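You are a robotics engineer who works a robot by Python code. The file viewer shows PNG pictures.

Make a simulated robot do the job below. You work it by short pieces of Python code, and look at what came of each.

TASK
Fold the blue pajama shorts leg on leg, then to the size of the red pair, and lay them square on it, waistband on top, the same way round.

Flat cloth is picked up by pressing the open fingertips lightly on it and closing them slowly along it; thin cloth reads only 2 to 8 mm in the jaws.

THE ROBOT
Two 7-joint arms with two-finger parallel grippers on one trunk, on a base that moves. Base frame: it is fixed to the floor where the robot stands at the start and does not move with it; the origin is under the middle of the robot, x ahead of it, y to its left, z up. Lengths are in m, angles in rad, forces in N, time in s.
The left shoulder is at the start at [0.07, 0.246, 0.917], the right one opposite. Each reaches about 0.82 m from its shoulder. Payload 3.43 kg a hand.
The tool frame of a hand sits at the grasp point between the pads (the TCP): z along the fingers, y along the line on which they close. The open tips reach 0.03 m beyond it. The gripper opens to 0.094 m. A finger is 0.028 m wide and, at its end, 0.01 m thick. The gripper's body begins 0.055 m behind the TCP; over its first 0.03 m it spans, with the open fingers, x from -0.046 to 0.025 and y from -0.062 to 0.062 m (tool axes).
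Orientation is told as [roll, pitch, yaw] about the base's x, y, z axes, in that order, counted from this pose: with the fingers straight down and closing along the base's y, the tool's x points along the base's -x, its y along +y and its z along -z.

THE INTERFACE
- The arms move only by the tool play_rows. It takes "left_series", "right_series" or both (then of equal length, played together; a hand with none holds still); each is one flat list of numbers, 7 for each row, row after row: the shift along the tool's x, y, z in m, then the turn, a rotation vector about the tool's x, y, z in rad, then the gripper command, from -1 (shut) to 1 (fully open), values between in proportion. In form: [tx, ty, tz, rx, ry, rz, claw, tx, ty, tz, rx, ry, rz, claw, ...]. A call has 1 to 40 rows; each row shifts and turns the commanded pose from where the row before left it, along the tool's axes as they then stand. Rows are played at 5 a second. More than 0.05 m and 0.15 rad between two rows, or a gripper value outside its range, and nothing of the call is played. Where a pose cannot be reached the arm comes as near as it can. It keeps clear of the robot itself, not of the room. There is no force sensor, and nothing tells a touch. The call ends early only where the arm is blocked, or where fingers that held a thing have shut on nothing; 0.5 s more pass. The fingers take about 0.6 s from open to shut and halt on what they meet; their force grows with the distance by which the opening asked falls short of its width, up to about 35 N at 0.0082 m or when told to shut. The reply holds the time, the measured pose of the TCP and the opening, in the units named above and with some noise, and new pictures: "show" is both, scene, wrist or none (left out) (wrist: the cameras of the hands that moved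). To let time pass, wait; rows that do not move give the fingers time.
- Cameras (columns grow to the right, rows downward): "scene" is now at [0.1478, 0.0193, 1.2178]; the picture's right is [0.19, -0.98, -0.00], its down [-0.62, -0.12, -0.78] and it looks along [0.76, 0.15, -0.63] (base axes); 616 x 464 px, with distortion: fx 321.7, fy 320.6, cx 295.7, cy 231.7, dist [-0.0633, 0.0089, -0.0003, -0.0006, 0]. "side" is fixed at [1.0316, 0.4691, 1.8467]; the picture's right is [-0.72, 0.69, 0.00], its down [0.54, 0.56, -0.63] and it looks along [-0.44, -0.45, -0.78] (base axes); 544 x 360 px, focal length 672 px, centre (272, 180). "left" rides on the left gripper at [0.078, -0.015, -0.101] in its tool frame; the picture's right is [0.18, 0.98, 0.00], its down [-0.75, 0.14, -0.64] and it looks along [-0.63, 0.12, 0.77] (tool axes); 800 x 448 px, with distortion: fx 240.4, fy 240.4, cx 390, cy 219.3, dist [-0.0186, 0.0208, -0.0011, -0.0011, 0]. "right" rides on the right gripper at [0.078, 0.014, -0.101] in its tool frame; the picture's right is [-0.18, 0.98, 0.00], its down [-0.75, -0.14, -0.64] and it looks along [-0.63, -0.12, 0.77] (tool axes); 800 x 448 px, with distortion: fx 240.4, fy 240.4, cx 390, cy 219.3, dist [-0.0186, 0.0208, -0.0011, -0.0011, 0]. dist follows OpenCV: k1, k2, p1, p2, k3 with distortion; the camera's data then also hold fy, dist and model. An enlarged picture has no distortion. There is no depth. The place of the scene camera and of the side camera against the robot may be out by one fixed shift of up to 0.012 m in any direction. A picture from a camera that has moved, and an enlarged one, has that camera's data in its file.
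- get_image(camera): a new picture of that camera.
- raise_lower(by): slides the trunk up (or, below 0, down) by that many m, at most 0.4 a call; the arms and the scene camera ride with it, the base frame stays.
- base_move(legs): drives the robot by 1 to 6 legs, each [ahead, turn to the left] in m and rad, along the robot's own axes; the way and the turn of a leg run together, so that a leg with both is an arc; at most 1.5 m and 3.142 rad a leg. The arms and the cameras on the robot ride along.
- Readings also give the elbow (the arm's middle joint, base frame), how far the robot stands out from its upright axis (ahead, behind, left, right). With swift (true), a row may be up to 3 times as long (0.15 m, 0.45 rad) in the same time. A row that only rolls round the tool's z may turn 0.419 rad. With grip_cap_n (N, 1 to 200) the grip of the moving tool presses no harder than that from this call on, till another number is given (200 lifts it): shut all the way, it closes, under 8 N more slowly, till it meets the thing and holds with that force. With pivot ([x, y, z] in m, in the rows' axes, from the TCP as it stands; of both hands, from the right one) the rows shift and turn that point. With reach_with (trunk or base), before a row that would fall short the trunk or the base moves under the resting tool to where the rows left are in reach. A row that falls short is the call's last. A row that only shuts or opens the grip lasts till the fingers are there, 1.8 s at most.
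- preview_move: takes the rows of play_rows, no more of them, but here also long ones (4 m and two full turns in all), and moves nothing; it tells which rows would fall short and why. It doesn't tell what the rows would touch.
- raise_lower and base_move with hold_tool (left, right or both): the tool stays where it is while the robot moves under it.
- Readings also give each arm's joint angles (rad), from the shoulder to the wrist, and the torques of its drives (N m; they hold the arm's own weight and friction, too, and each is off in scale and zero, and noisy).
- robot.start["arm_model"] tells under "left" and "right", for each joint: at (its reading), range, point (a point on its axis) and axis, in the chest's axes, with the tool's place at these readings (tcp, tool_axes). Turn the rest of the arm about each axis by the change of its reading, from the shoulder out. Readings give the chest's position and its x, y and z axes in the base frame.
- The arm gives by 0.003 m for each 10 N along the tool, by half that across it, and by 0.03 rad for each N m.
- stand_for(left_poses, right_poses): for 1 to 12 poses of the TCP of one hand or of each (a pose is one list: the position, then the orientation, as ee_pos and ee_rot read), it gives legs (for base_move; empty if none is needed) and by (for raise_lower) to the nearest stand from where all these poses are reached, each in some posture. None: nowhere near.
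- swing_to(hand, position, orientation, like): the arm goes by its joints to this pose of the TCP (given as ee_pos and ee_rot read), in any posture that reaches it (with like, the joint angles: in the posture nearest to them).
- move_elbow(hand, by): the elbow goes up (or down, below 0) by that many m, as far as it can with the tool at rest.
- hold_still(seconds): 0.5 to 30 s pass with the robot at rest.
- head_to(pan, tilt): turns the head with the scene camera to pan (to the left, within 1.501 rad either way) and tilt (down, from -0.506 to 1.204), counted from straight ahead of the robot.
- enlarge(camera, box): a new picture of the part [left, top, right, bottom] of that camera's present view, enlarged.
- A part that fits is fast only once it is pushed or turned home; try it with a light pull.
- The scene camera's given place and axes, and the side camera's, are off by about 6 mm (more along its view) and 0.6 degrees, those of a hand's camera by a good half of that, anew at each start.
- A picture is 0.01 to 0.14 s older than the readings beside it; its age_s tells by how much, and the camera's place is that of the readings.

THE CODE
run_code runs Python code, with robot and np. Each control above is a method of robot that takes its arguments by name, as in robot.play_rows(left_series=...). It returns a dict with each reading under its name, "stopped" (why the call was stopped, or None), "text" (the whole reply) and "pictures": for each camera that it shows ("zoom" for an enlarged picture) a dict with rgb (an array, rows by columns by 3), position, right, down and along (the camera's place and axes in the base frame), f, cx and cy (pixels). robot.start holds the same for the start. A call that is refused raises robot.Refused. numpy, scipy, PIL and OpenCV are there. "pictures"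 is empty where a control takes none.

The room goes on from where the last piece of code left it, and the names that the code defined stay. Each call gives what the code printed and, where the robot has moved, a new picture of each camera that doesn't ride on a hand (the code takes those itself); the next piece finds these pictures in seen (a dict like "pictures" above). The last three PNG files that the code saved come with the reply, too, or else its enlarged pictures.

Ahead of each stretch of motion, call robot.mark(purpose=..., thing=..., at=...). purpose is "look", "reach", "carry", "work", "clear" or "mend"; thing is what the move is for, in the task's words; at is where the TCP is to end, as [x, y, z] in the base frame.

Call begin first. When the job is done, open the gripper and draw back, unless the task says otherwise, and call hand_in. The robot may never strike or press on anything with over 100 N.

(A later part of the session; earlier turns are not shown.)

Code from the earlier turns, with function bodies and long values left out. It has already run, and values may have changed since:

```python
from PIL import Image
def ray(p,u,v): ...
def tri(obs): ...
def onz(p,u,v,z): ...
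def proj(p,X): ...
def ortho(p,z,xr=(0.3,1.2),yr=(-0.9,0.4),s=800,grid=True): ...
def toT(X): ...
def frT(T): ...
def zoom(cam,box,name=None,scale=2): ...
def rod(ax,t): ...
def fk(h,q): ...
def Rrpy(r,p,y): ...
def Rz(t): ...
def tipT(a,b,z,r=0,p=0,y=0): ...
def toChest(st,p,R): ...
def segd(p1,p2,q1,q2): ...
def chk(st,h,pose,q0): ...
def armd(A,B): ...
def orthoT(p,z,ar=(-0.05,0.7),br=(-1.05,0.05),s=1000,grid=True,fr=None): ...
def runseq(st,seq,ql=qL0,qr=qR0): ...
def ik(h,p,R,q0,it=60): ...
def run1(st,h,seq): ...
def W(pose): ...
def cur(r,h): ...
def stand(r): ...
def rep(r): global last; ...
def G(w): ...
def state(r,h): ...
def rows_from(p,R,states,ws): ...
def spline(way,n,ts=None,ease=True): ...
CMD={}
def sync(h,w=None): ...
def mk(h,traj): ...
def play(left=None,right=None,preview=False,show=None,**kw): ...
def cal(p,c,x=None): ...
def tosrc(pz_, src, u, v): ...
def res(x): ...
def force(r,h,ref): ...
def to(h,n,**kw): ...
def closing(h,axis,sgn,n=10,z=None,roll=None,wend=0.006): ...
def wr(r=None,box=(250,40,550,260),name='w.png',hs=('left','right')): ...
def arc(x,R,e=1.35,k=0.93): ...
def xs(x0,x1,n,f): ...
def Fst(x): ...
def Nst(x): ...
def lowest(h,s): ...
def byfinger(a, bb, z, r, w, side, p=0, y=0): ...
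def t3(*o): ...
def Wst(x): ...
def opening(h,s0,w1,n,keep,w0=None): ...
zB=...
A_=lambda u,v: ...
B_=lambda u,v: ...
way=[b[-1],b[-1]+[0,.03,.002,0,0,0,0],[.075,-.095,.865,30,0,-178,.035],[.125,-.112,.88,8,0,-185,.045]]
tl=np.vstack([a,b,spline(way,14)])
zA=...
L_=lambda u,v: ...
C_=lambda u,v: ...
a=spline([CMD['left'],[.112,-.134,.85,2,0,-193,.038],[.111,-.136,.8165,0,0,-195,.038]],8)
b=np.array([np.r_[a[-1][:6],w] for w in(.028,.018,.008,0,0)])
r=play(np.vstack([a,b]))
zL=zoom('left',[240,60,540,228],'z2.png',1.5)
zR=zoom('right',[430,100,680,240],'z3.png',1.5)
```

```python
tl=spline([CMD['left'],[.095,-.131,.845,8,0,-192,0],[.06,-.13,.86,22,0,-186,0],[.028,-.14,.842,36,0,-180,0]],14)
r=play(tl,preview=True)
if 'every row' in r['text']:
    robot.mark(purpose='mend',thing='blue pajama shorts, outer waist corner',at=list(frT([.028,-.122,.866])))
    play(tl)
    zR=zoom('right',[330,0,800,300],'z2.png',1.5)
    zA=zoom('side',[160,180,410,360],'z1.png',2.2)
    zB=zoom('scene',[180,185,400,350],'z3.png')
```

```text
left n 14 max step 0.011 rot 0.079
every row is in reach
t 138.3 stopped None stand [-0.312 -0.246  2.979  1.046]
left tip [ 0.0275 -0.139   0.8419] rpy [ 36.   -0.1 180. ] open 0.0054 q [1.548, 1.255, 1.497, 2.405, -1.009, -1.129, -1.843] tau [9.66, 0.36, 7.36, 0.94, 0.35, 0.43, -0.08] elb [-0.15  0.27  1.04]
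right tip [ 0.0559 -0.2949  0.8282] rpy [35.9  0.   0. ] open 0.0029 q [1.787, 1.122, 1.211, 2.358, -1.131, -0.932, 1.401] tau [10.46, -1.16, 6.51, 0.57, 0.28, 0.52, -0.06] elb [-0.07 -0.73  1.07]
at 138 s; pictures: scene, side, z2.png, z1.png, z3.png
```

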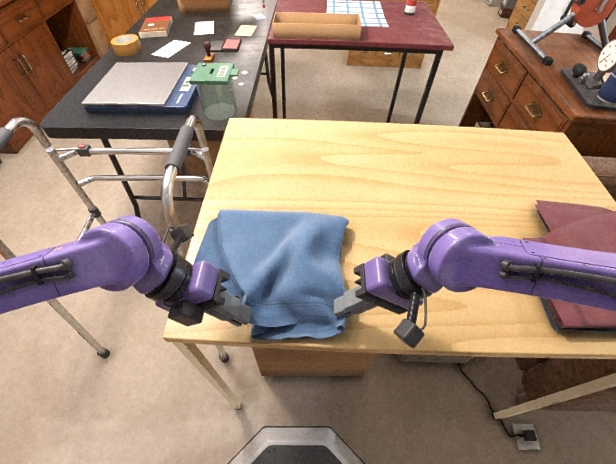

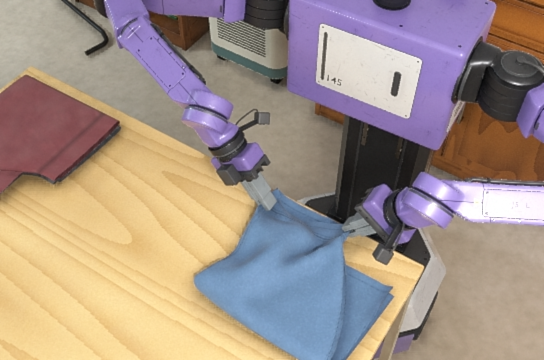

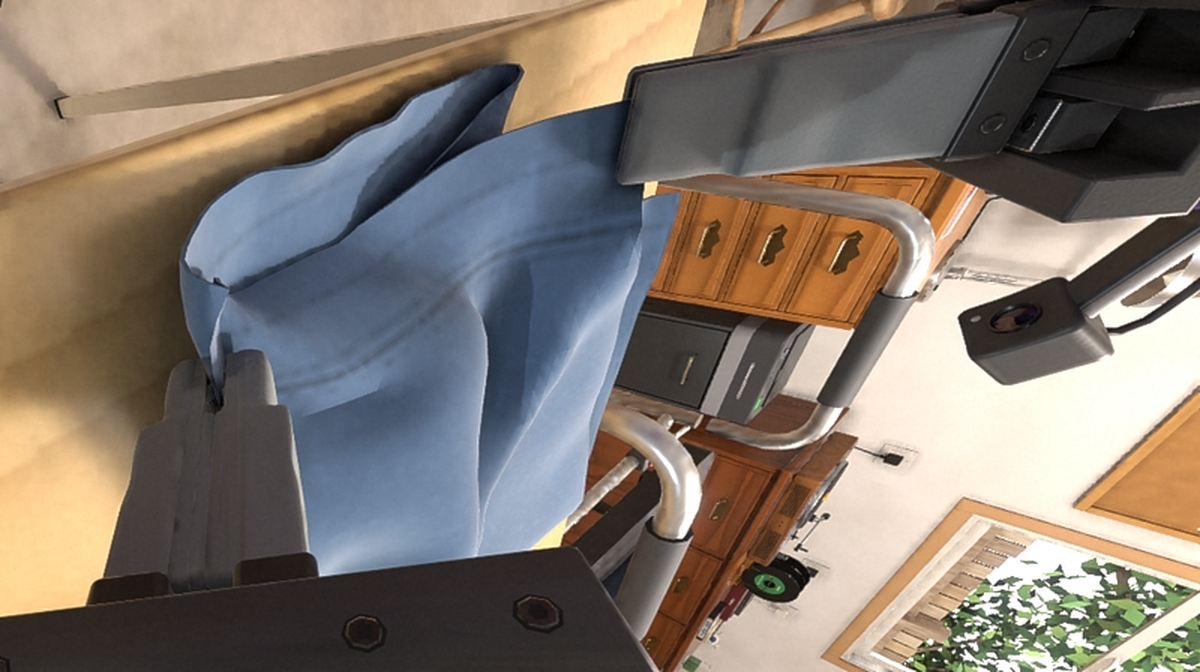

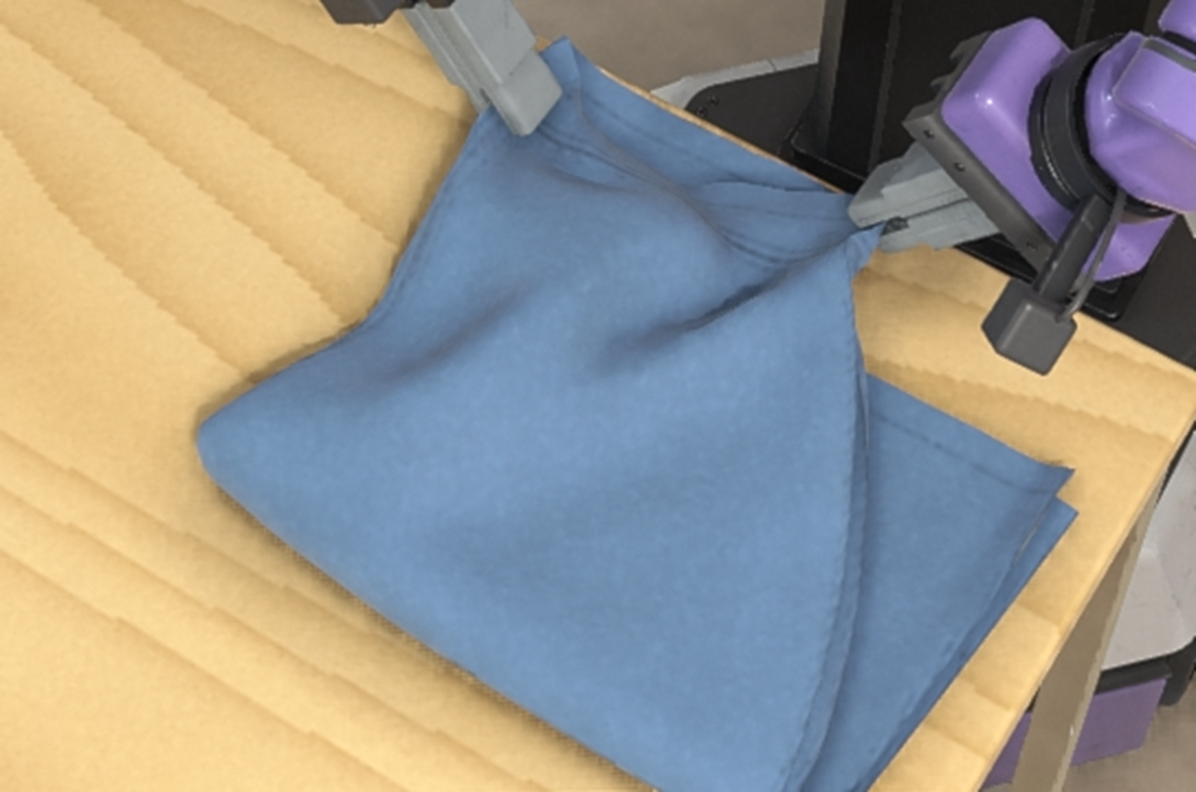

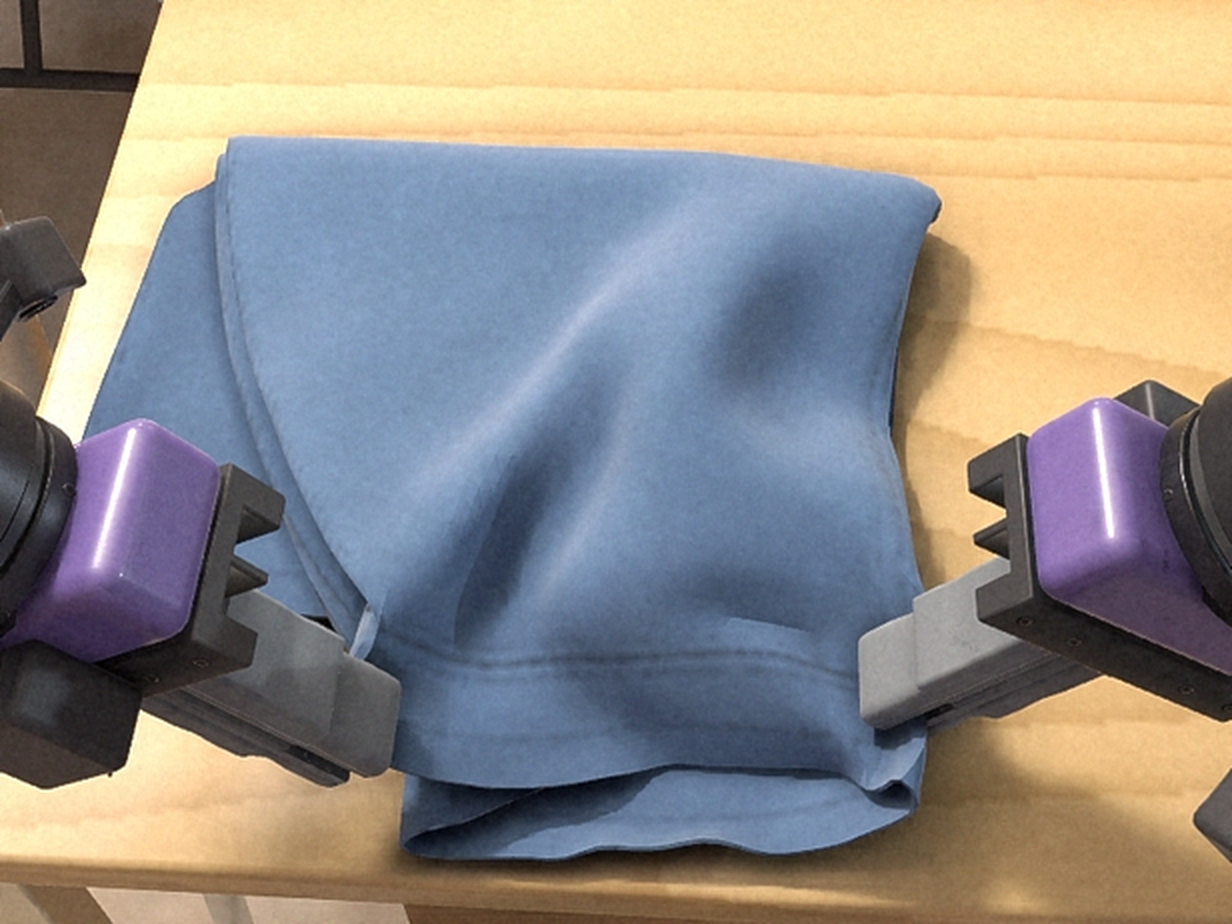

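```python
aL=to('left',3,a=.024,b=-.134,z=.826,r=42);aR=to('right',3,a=.054,b=-.299,z=.822,r=42)
bL=opening('left',aL[-1],.024,2,-1);bR=opening('right',aR[-1],.024,2,-1)
cL=spline([bL[-1],bL[-1]+[0,.035,.001,0,0,0,0],[.06,-.05,.875,25,0,-160,.04],[.16,-.02,.95,0,0,-120,.06]],20,ts=[0,.22,.55,1])
cR=spline([bR[-1],bR[-1]+[0,-.035,.001,0,0,0,0],[.08,-.38,.875,25,0,20,.04],[.16,-.42,.95,0,0,60,.06]],20,ts=[0,.22,.55,1])
tl=np.vstack([aL,bL,cL]);tr=np.vstack([aR,bR,cR])
r=play(tl,tr,preview=True)
if 'every row' in r['text']:
    robot.mark(purpose='clear',thing='blue pajama shorts, waistband',at=list(frT([.16,-.42,.98])))
    play(tl,tr)
    zA=zoom('side',[160,180,410,360],'z1.png',2.2)
    zB=zoom('scene',[175,190,385,348],'z3.png')
    Image.fromarray(np.hstack([orthoT(cal(zB,'scene'),0.815,(-0.03,0.33),(-0.36,0.0),1800),orthoT(cal(zA,'side'),0.815,(-0.03,0.33),(-0.36,0.0),1800)])).save('o1.png')
```

```text
left n 25 max step 0.017 rot 0.118
right n 25 max step 0.017 rot 0.118
every row is in reach
t 143.8 stopped None stand [-0.312 -0.246  2.979  1.046]
left tip [ 0.16   -0.0194  0.9493] rpy [  -0.2    0.  -119.9] open 0.0598 q [1.993, 0.88, 1.415, 1.812, -0.571, -2.066, -0.517] tau [14.8, -2.02, 9.24, -1.89, -0.06, 0.03, -0.11] elb [-0.07  0.22  1.13]
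right tip [ 0.1602 -0.4204  0.9511] rpy [-0.3  0.1 60. ] open 0.0598 q [2.035, 0.904, 1.391, 1.89, -0.56, -2.046, 0.663] tau [13.59, -2.05, 6.98, -1.85, 0.05, 0.09, 0.0] elb [-0.04 -0.69  1.13]
at 144 s; pictures: scene, side, z1.png, z3.png, o1.png
```

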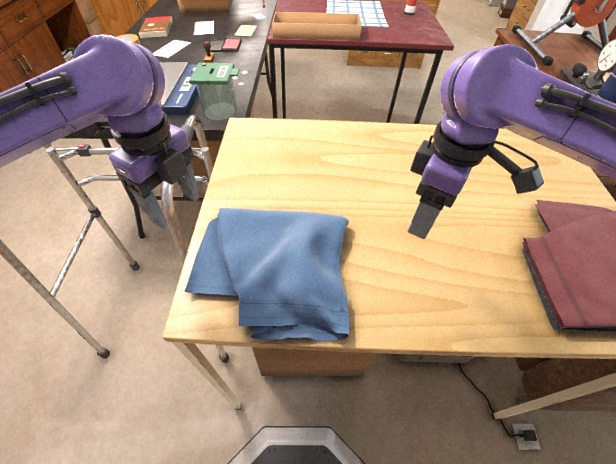

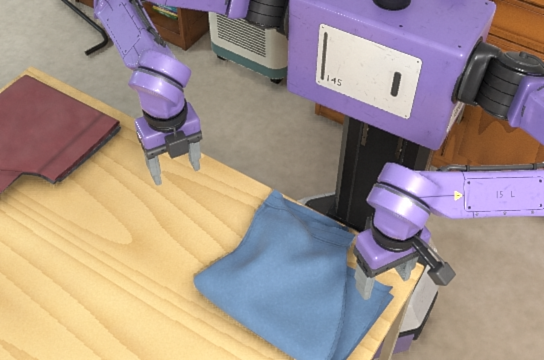

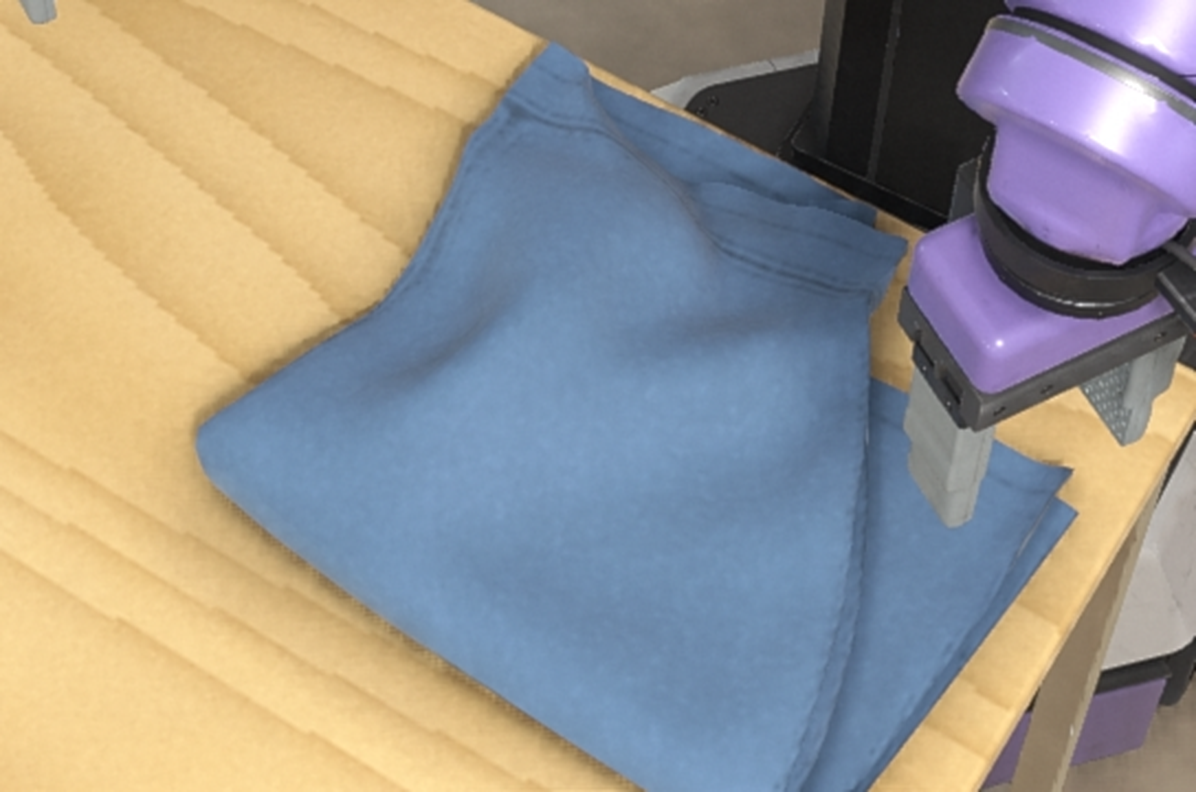

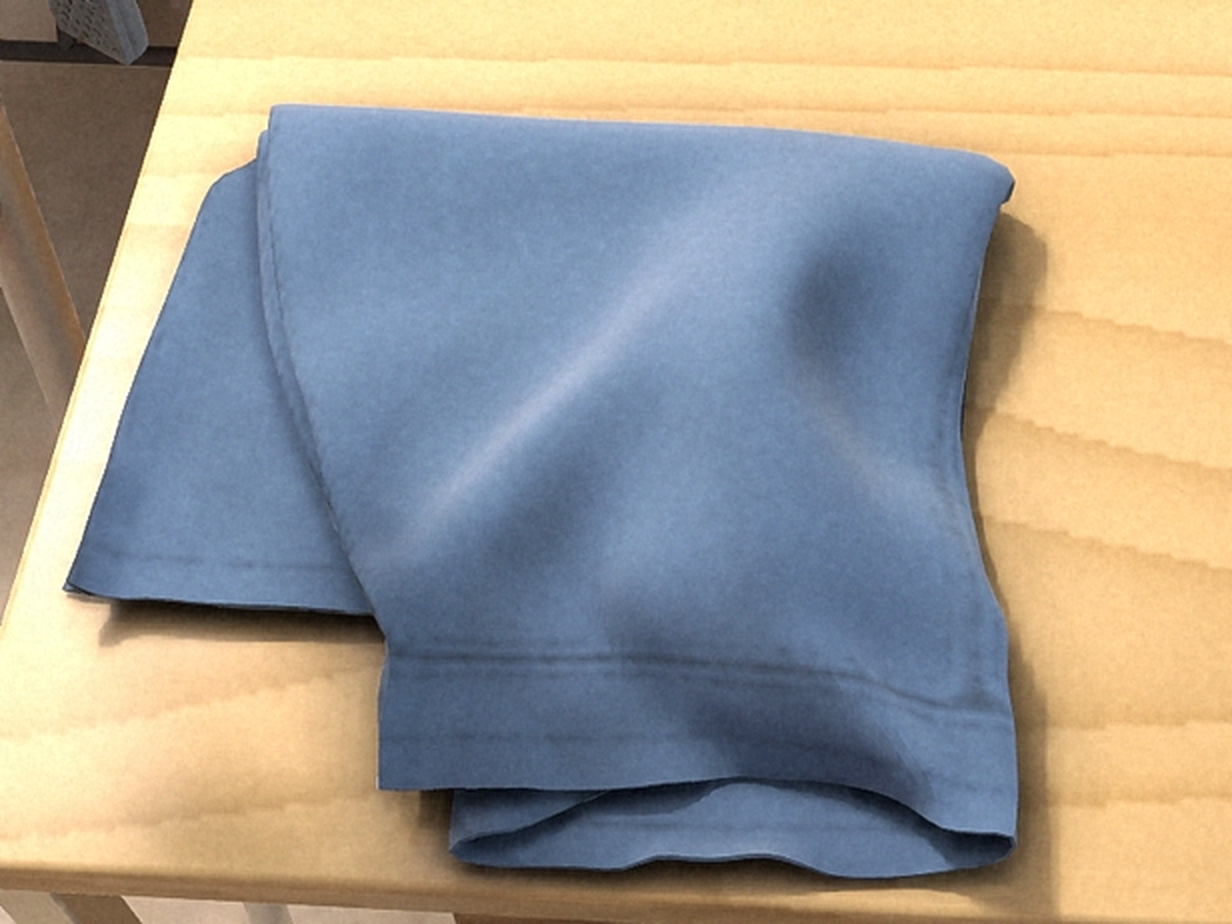

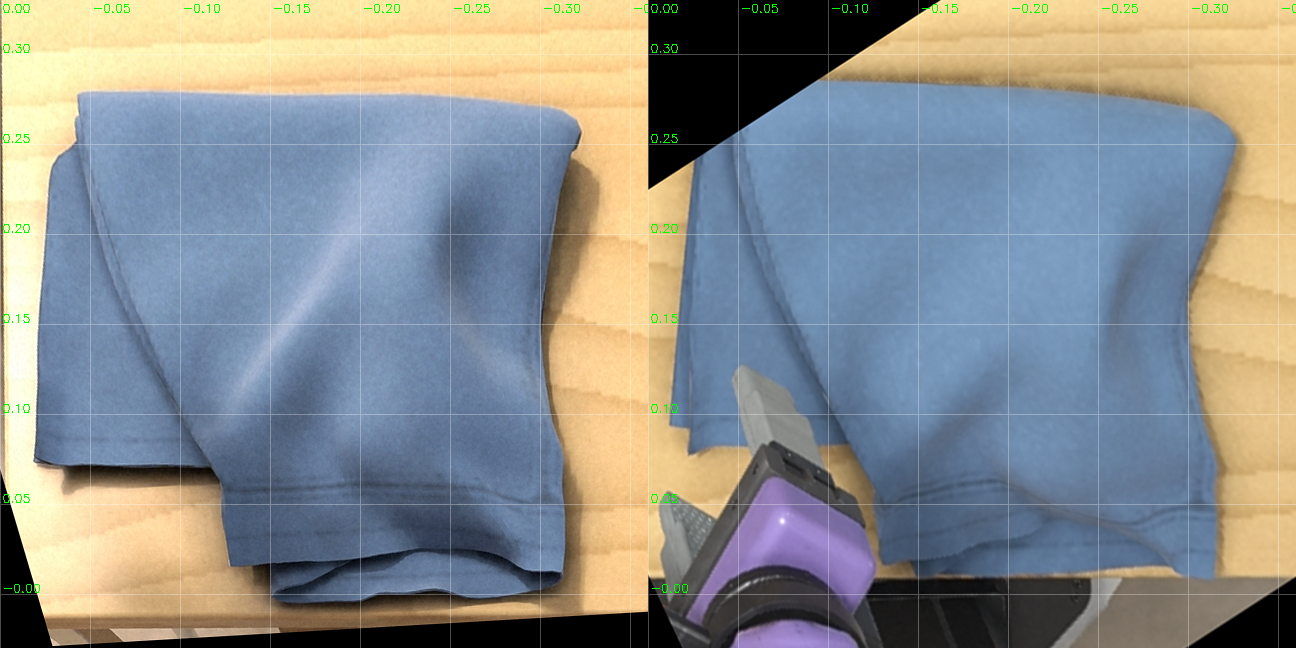

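```python
tl=spline([CMD['left'],[.23,-.06,.91,-4,0,-100,.07],[.256,-.08,.862,-8,0,-90,.072]],10)
tr=spline([CMD['right'],[.225,-.32,.91,4,0,80,.07],[.247,-.275,.862,8,0,90,.072]],10)
r=play(tl,tr,preview=True)
if 'every row' in r['text']:
    robot.mark(purpose='reach',thing='folded blue pajama shorts, at the fold',at=list(frT([.25,-.275,.892])))
    play(tl,tr)
    zL=zoom('left',[190,0,590,224],'z1.png',1.5)
    zR=zoom('right',[190,0,590,224],'z2.png',1.5)
    Image.fromarray(np.hstack([orthoT(cal(zL,'left'),0.812,(0.14,0.34),(-0.18,0.02),3000),orthoT(cal(zR,'right'),0.815,(0.14,0.34),(-0.37,-0.17),3000)])).save('o1.png')
```

```text
left n 10 max step 0.021 rot 0.080
right n 10 max step 0.029 rot 0.080
every row is in reach
t 146.2 stopped None stand [-0.312 -0.246  2.979  1.046]
left tip [ 0.2562 -0.0798  0.8602] rpy [ -8.3  -0.2 -90. ] open 0.072 q [1.787, 0.429, 1.316, 1.204, -0.599, -1.953, -0.246] tau [20.68, 0.23, 8.76, -1.82, 0.05, 0.02, -0.08] elb [0.01 0.11 1.1 ]
right tip [ 0.2469 -0.2746  0.862 ] rpy [ 8.1  0.1 90. ] open 0.072 q [1.686, 0.284, 1.492, 1.182, -0.658, -2.032, 0.054] tau [17.84, -0.13, 7.03, -0.78, 0.27, -0.02, -0.05] elb [ 0.06 -0.53  1.08]
at 146 s; pictures: scene, side, z1.png, z2.png, o1.png
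```

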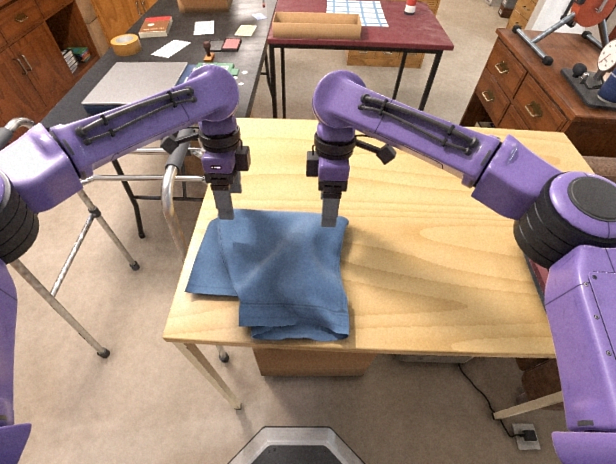

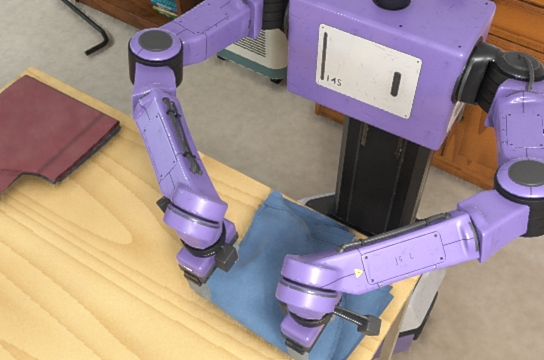

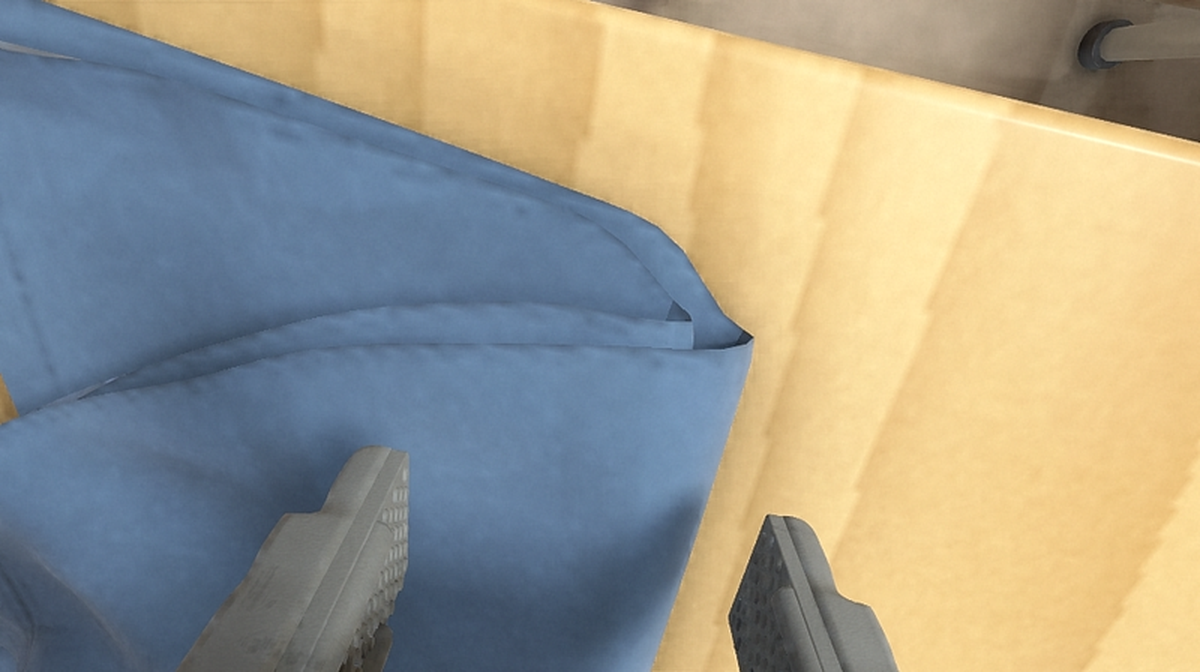

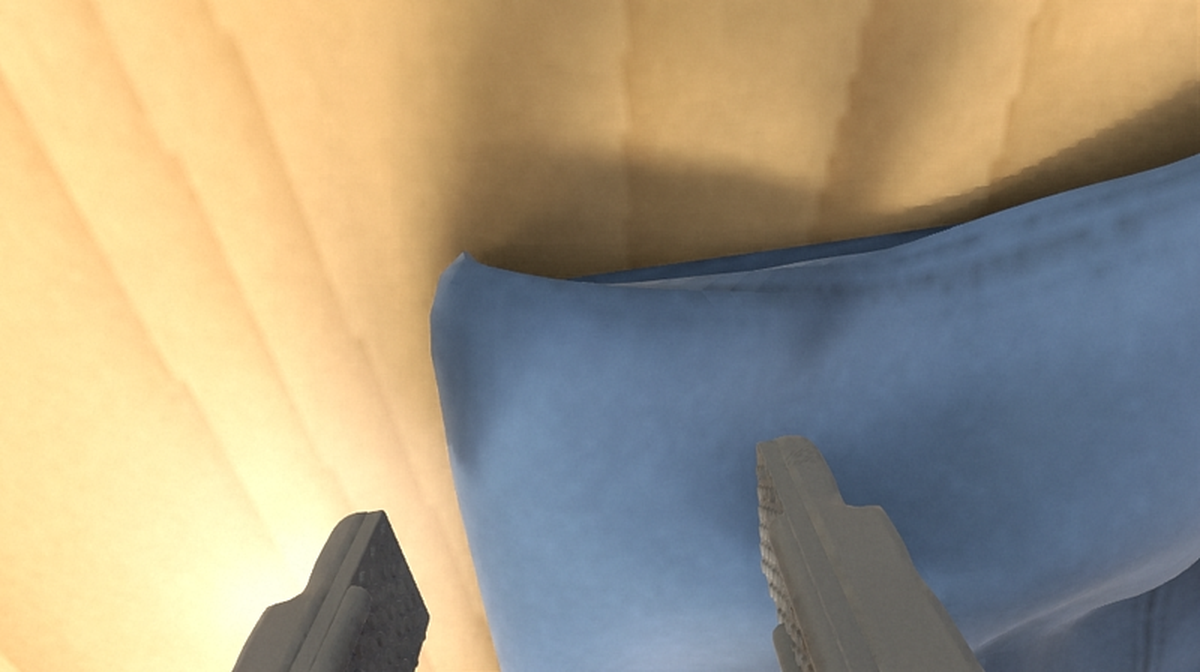

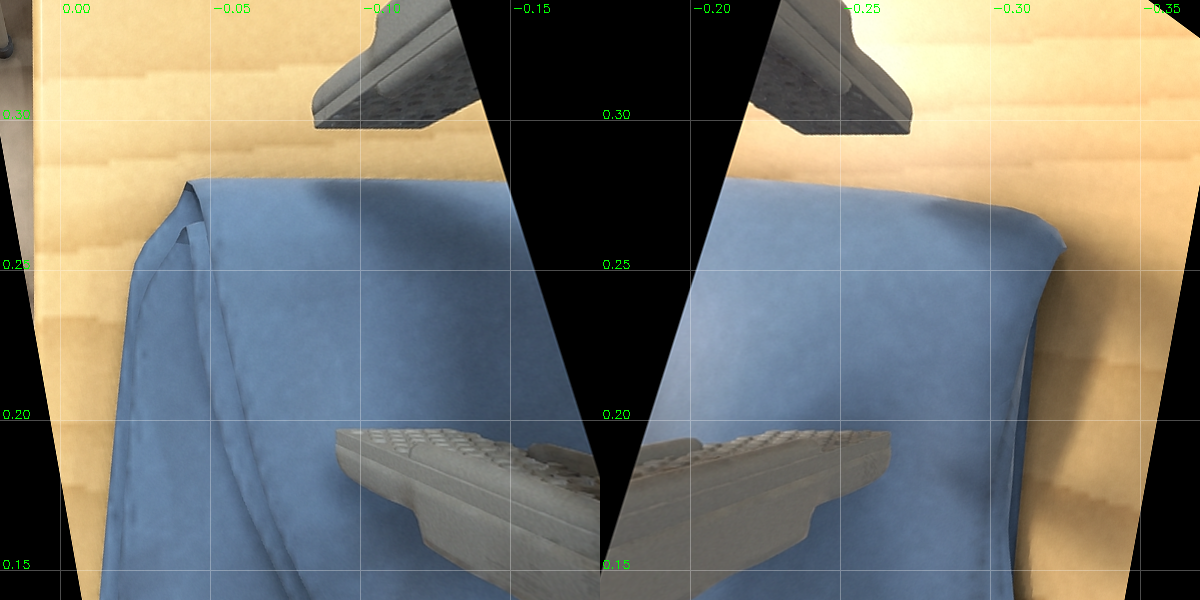

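```python
r=play(to('left',7,a=.2525,z=.8045,r=-7),to('right',7,a=.2475,z=.8035,r=7))
ps=wr(box=(220,60,560,250))
```

```text
t 147.9 stopped None stand [-0.312 -0.246  2.979  1.048]
left tip [ 0.252  -0.0796  0.8058] rpy [ -6.9   0.  -90.1] open 0.0716 q [1.707, 0.452, 1.285, 1.258, -0.742, -1.794, -0.3] tau [16.22, -0.53, 6.62, -1.31, 0.11, 0.12, -0.06] elb [0.01 0.12 1.08]
right tip [ 0.247  -0.2747  0.8066] rpy [ 7.1 -0.  90. ] open 0.072 q [1.574, 0.293, 1.494, 1.201, -0.82, -1.915, -0.002] tau [15.58, 0.22, 5.57, -0.11, -0.11, -0.01, -0.09] elb [ 0.06 -0.53  1.05]
at 148 s; pictures: scene, side, w.png
```

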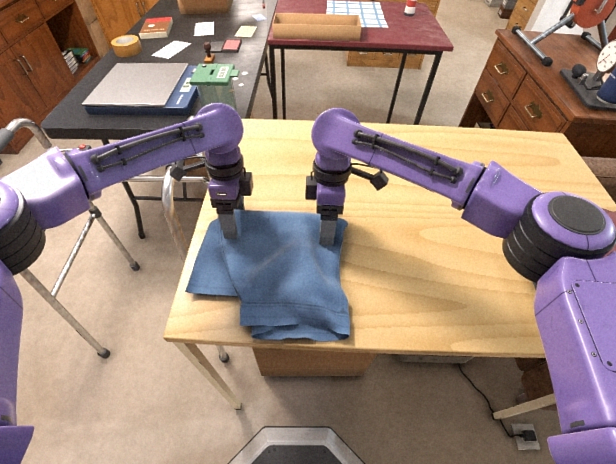

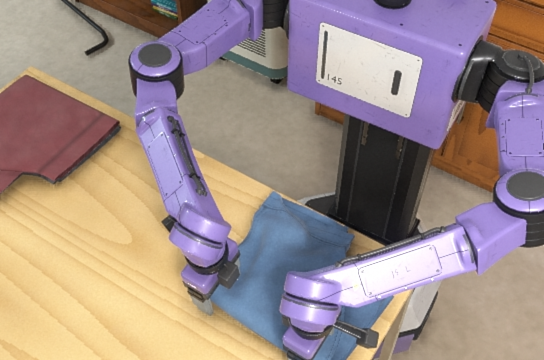

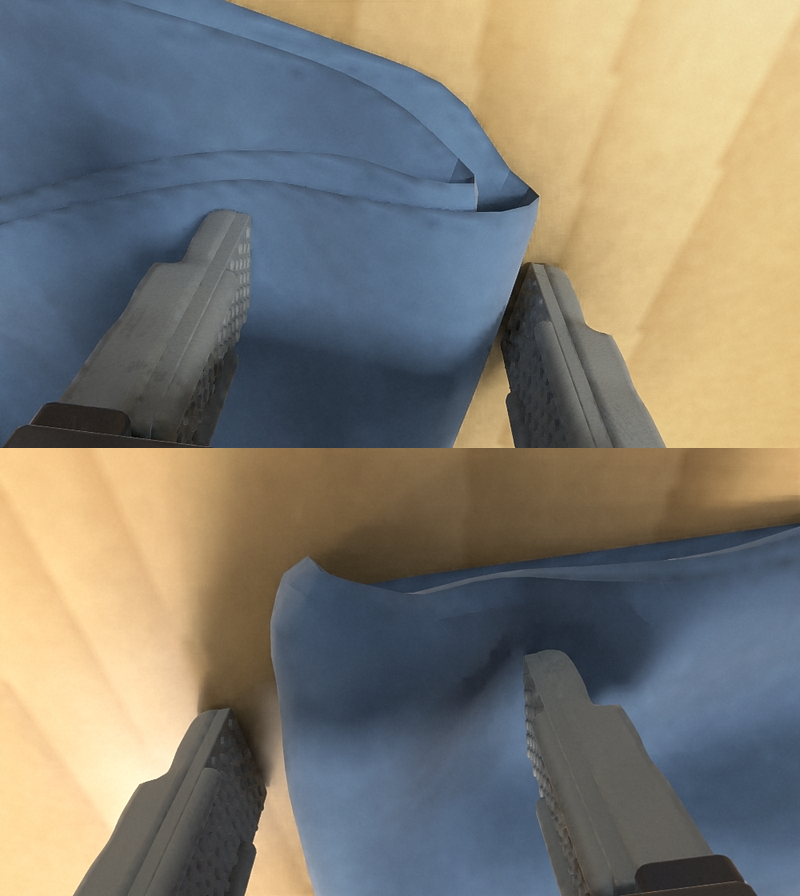

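```python
def scoop(h,sg,a_in,zc,n=12,dz=.0088,wend=.02):
    s=CMD[h].copy();w0=s[6];out=[]
    for i in range(1,n+1):
        w=w0*(1-i/n);we=max(w,wend);al=min(np.degrees(np.arcsin(dz/we)),24)
        t=s.copy();t[6]=w;t[3]=sg*al;t[0]=a_in+we/2*np.cos(np.radians(al));t[2]=zc;out.append(t)
    return np.array(out+[out[-1]]*2)
tl=scoop('left',-1,.2168,.8035);tr=scoop('right',1,.2118,.8035)
r=play(tl,tr,preview=True)
if 'every row' in r['text']:
    robot.mark(purpose='reach',thing='folded blue pajama shorts, at the fold',at=list(frT([.235,-.275,.832])))
    play(tl,tr)
    ps=wr(box=(240,60,540,228))
    zB=zoom('scene',[175,190,385,348],'z3.png')
```

```text
left n 14 max step 0.003 rot 0.078
right n 14 max step 0.003 rot 0.078
every row is in reach
t 150.8 stopped None stand [-0.312 -0.246  2.979  1.046]
left tip [ 0.2291 -0.0802  0.8078] rpy [-23.3  -0.2 -90. ] open 0.0173 q [1.677, 0.312, 1.236, 0.991, -0.358, -2.126, -0.257] tau [11.75, 0.4, 3.0, 0.47, 0.44, -0.33, -0.06] elb [0.03 0.08 1.07]
right tip [ 0.222  -0.2752  0.8081] rpy [23.7 -0.3 90. ] open 0.0155 q [1.571, 0.182, 1.44, 0.951, -0.429, -2.173, 0.012] tau [13.84, -0.31, 3.32, 0.35, 0.07, -0.21, -0.06] elb [ 0.06 -0.5   1.04]
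at 151 s; pictures: scene, side, w.png, z3.png
```

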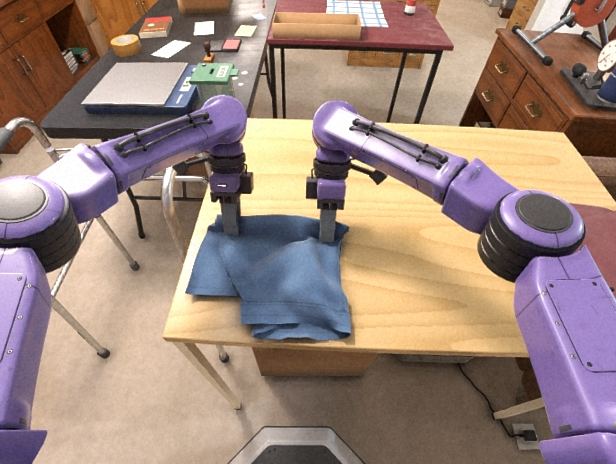

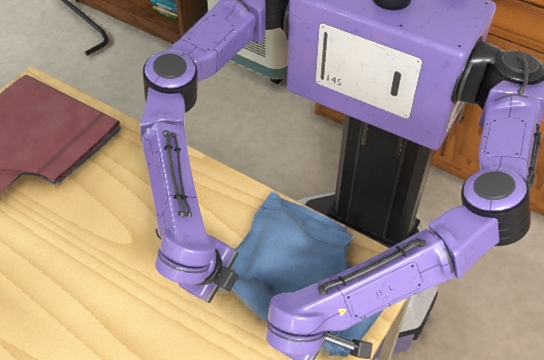

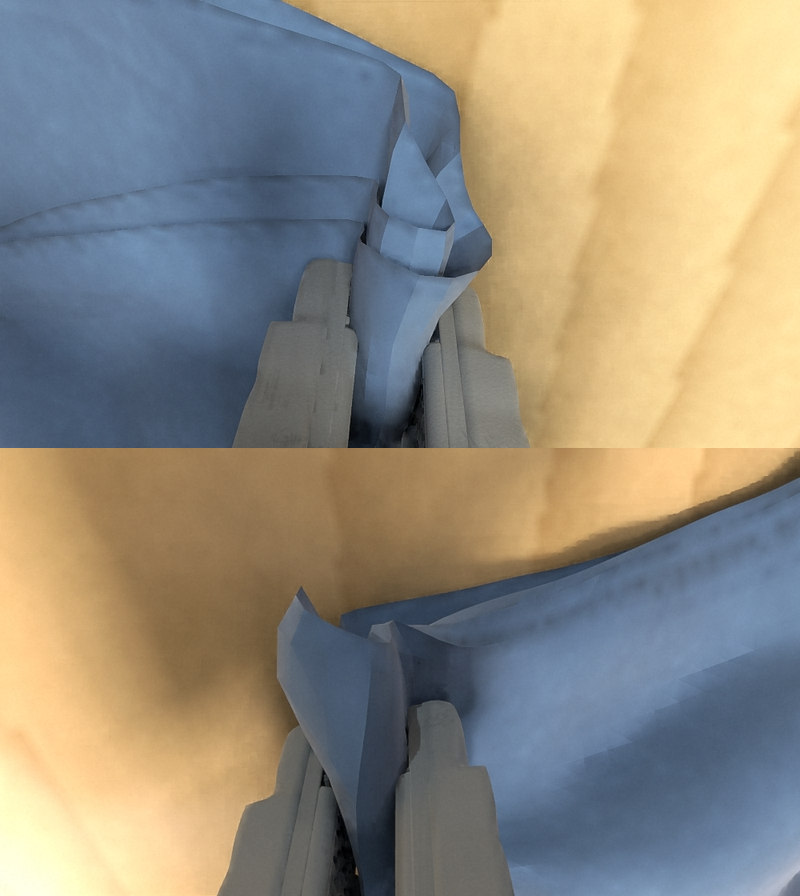

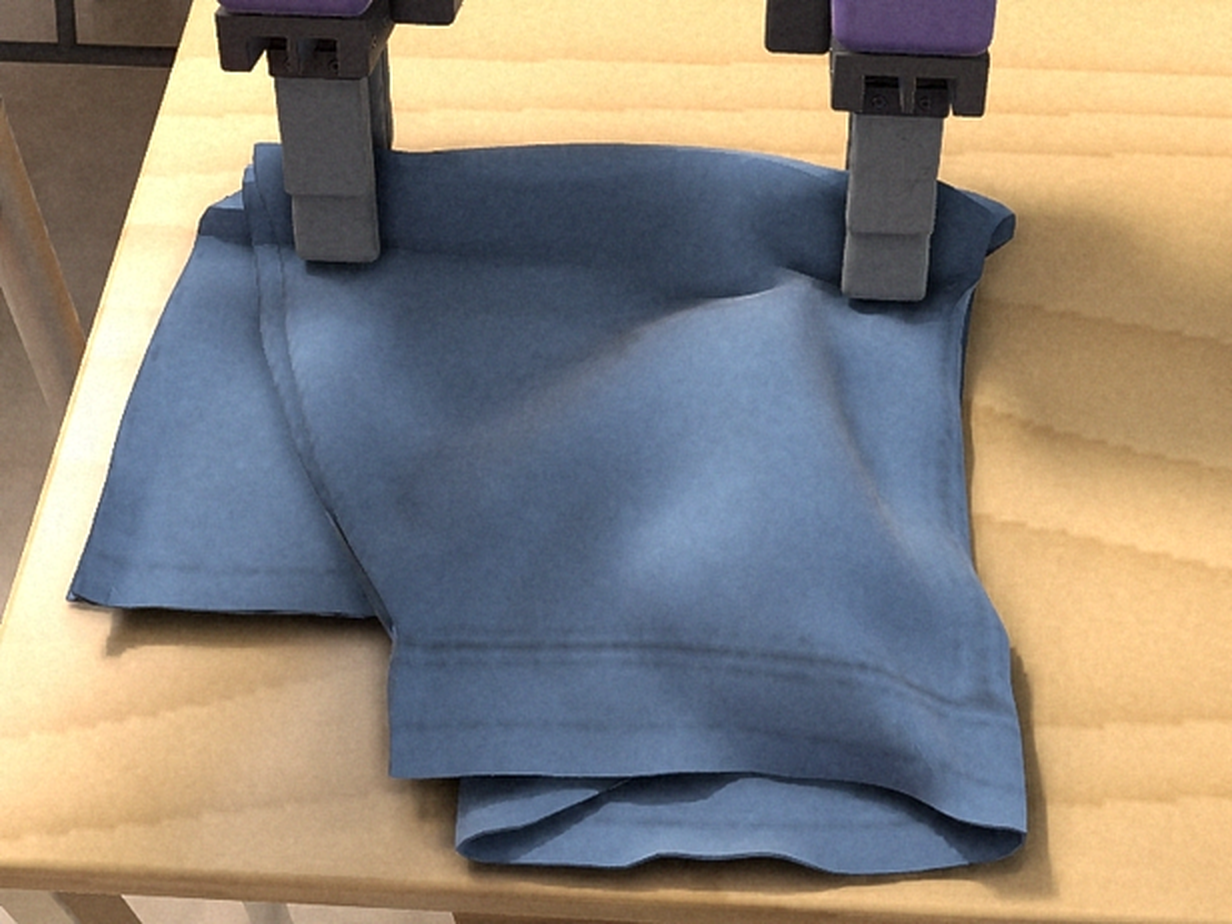

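```python
ql=np.array(last['left_joint angles']);qr=np.array(last['right_joint angles'])
seq3=[(tipT(.282,-.69,1.07,0,0,-180),tipT(.087,-.69,1.07)),(tipT(.282,-.80,.94,-15,0,-180),tipT(.087,-.80,.94,15)),(tipT(.282,-.90,.835,-24,0,-180),tipT(.087,-.90,.835,24)),(tipT(.282,-.96,.84,-5,0,-180),tipT(.087,-.96,.84,5))]
for st in [(-.27,-.70,-35,1.047),(-.28,-.64,-40,1.047),(-.27,-.74,-28,1.047)]: runseq(st,seq3,ql,qr)
sync('left');sync('right')
def lift(h,sg,b):
    s=CMD[h];return spline([s,[s[0]-.012,b,.85,sg*20,0,s[5],0],[.16,b,.96,sg*9,0,s[5],0],[.12,b,1.085,0,0,s[5],0]],18,ts=[0,.2,.58,1])
tl=lift('left',-1,-.080);tr=lift('right',1,-.275)
r=play(tl,tr,preview=True)
if 'every row' in r['text']:
    robot.mark(purpose='carry',thing='folded blue pajama shorts',at=list(frT([.12,-.275,1.115])))
    play(tl,tr)
    zB=zoom('scene',[130,110,430,340],'z3.png');zA=zoom('side',[170,160,440,340],'z1.png',2.2)
    ps=wr(box=(150,0,650,280))
```

```text
(-0.27, -0.7, -35, 1.047) socket 0.38 leg 0.40
  L 0.000 0.455 [ 2.36  1.09  1.31  1.71 -0.12 -2.55 -0.85]  R 0.002 0.563 [ 2.42 -0.35  1.56  1.12 -0.05 -2.01  1.55] d 0.182
  L 0.000 0.487 [ 2.09  0.67  1.16  1.55 -0.42 -2.22 -0.96]  R 0.000 0.461 [ 2.03  0.13  1.45  1.68 -0.51 -1.51  1.29] d 0.189
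  L 0.000 0.573 [ 1.83  0.18  1.05  1.03 -0.46 -2.14 -1.07]  R 0.000 0.444 [ 1.77  0.43  1.33  1.76 -0.69 -1.34  0.95] d 0.185
  L 0.000 0.565 [ 1.83  0.25  1.15  1.09 -0.65 -1.77 -1.23]  R 0.000 0.443 [ 1.94  0.38  1.21  1.77 -0.76 -1.49  1.08] d 0.187
(-0.28, -0.64, -40, 1.047) socket 0.44 leg 0.45
  L 0.000 0.468 [ 2.34  1.05  1.3   1.65 -0.16 -2.51 -0.82]  R 0.000 0.561 [ 2.4  -0.31  1.52  1.12 -0.05 -2.02  1.41] d 0.185
  L 0.000 0.514 [ 2.07  0.61  1.14  1.41 -0.41 -2.22 -0.95]  R 0.000 0.484 [ 2.02  0.13  1.41  1.57 -0.45 -1.57  1.12] d 0.189
  L 0.000 0.605 [ 1.75  0.08  1.03  0.72 -0.39 -2.22 -1.11]  R 0.000 0.486 [ 1.76  0.36  1.32  1.56 -0.58 -1.45  0.77] d 0.179
  L 0.000 0.597 [ 1.78  0.15  1.12  0.81 -0.58 -1.82 -1.28]  R 0.000 0.484 [ 1.91  0.32  1.2   1.57 -0.71 -1.53  0.88] d 0.182
(-0.27, -0.74, -28, 1.047) socket 0.34 leg 0.37
  L 0.000 0.466 [ 2.3   1.01  1.35  1.66 -0.16 -2.5  -0.98]  R 0.001 0.564 [ 2.42 -0.35  1.55  1.11 -0.05 -2.01  1.66] d 0.174
  L 0.000 0.492 [ 2.08  0.6   1.18  1.53 -0.44 -2.2  -1.04]  R 0.000 0.445 [ 2.05  0.18  1.45  1.76 -0.55 -1.46  1.43] d 0.184
  L 0.000 0.574 [ 1.82  0.11  1.07  1.02 -0.48 -2.13 -1.12]  R 0.000 0.411 [ 1.79  0.53  1.32  1.91 -0.78 -1.26  1.1 ] d 0.182
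  L 0.000 0.566 [ 1.82  0.18  1.18  1.08 -0.66 -1.78 -1.28]  R 0.000 0.411 [ 1.97  0.47  1.2   1.91 -0.8  -1.46  1.24] d 0.184
left n 18 max step 0.026 rot 0.039
right n 18 max step 0.025 rot 0.039
every row is in reach
t 155.2 stopped None stand [-0.312 -0.246  2.979  1.046]
left tip [ 0.1212 -0.0798  1.0804] rpy [ -1.    0.  -89.9] open 0.0169 q [2.375, 0.665, 1.314, 1.672, -0.12, -2.222, 0.166] tau [14.03, -0.6, 7.76, -4.04, 0.01, 0.06, -0.06] elb [-0.09  0.17  1.22]
right tip [ 0.1201 -0.2734  1.0807] rpy [ 0.2  0.2 89.9] open 0.0137 q [2.222, 0.429, 1.527, 1.573, -0.161, -2.25, 0.485] tau [14.18, 1.75, 6.77, -3.94, 0.04, -0.03, -0.06] elb [-0.01 -0.57  1.21]
at 156 s; pictures: scene, side, z3.png, z1.png, w.png
```

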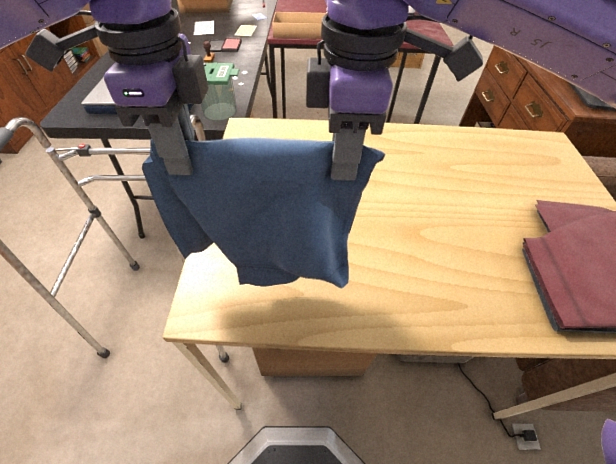

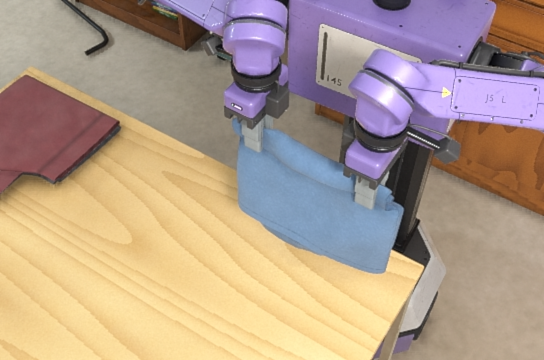

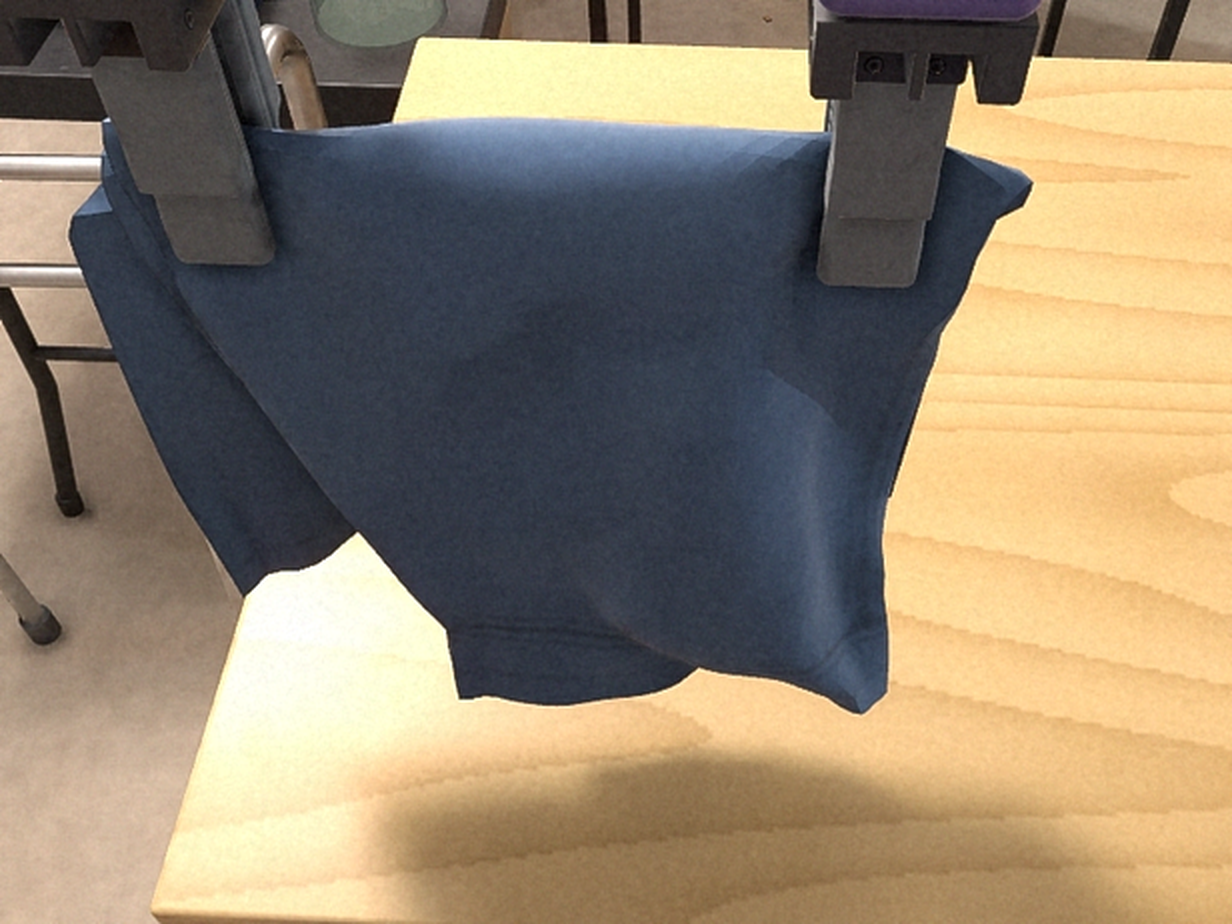

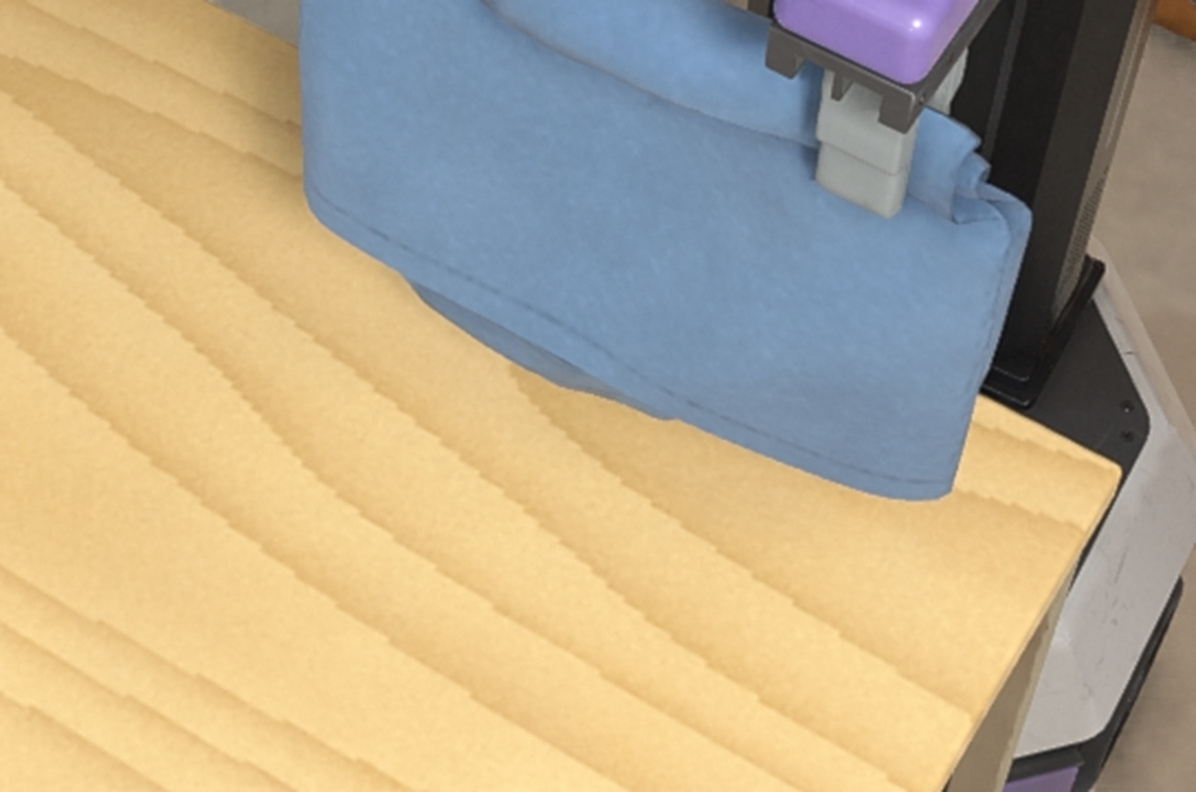

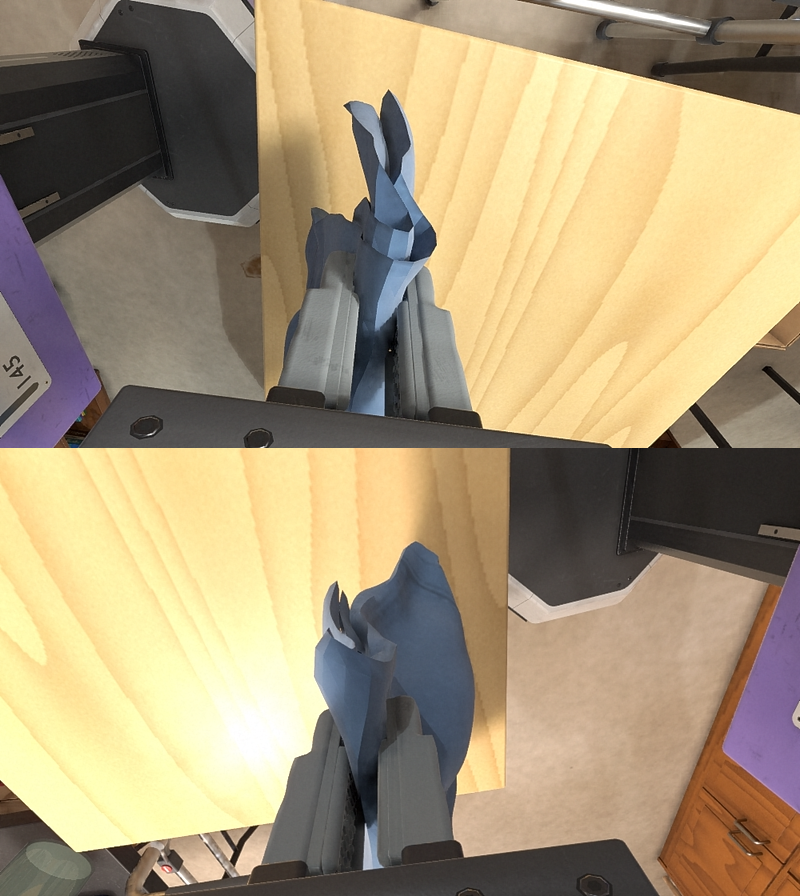

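```python
sync('left');sync('right')
zB=zoom('scene',[225,190,375,302],'z3.png');zR=zoom('right',[330,40,490,230],'z2.png',1.5);zL=zoom('left',[300,100,420,270],'z1.png',1.5)
```

```text
at 156 s; pictures: z3.png, z2.png, z1.png
```

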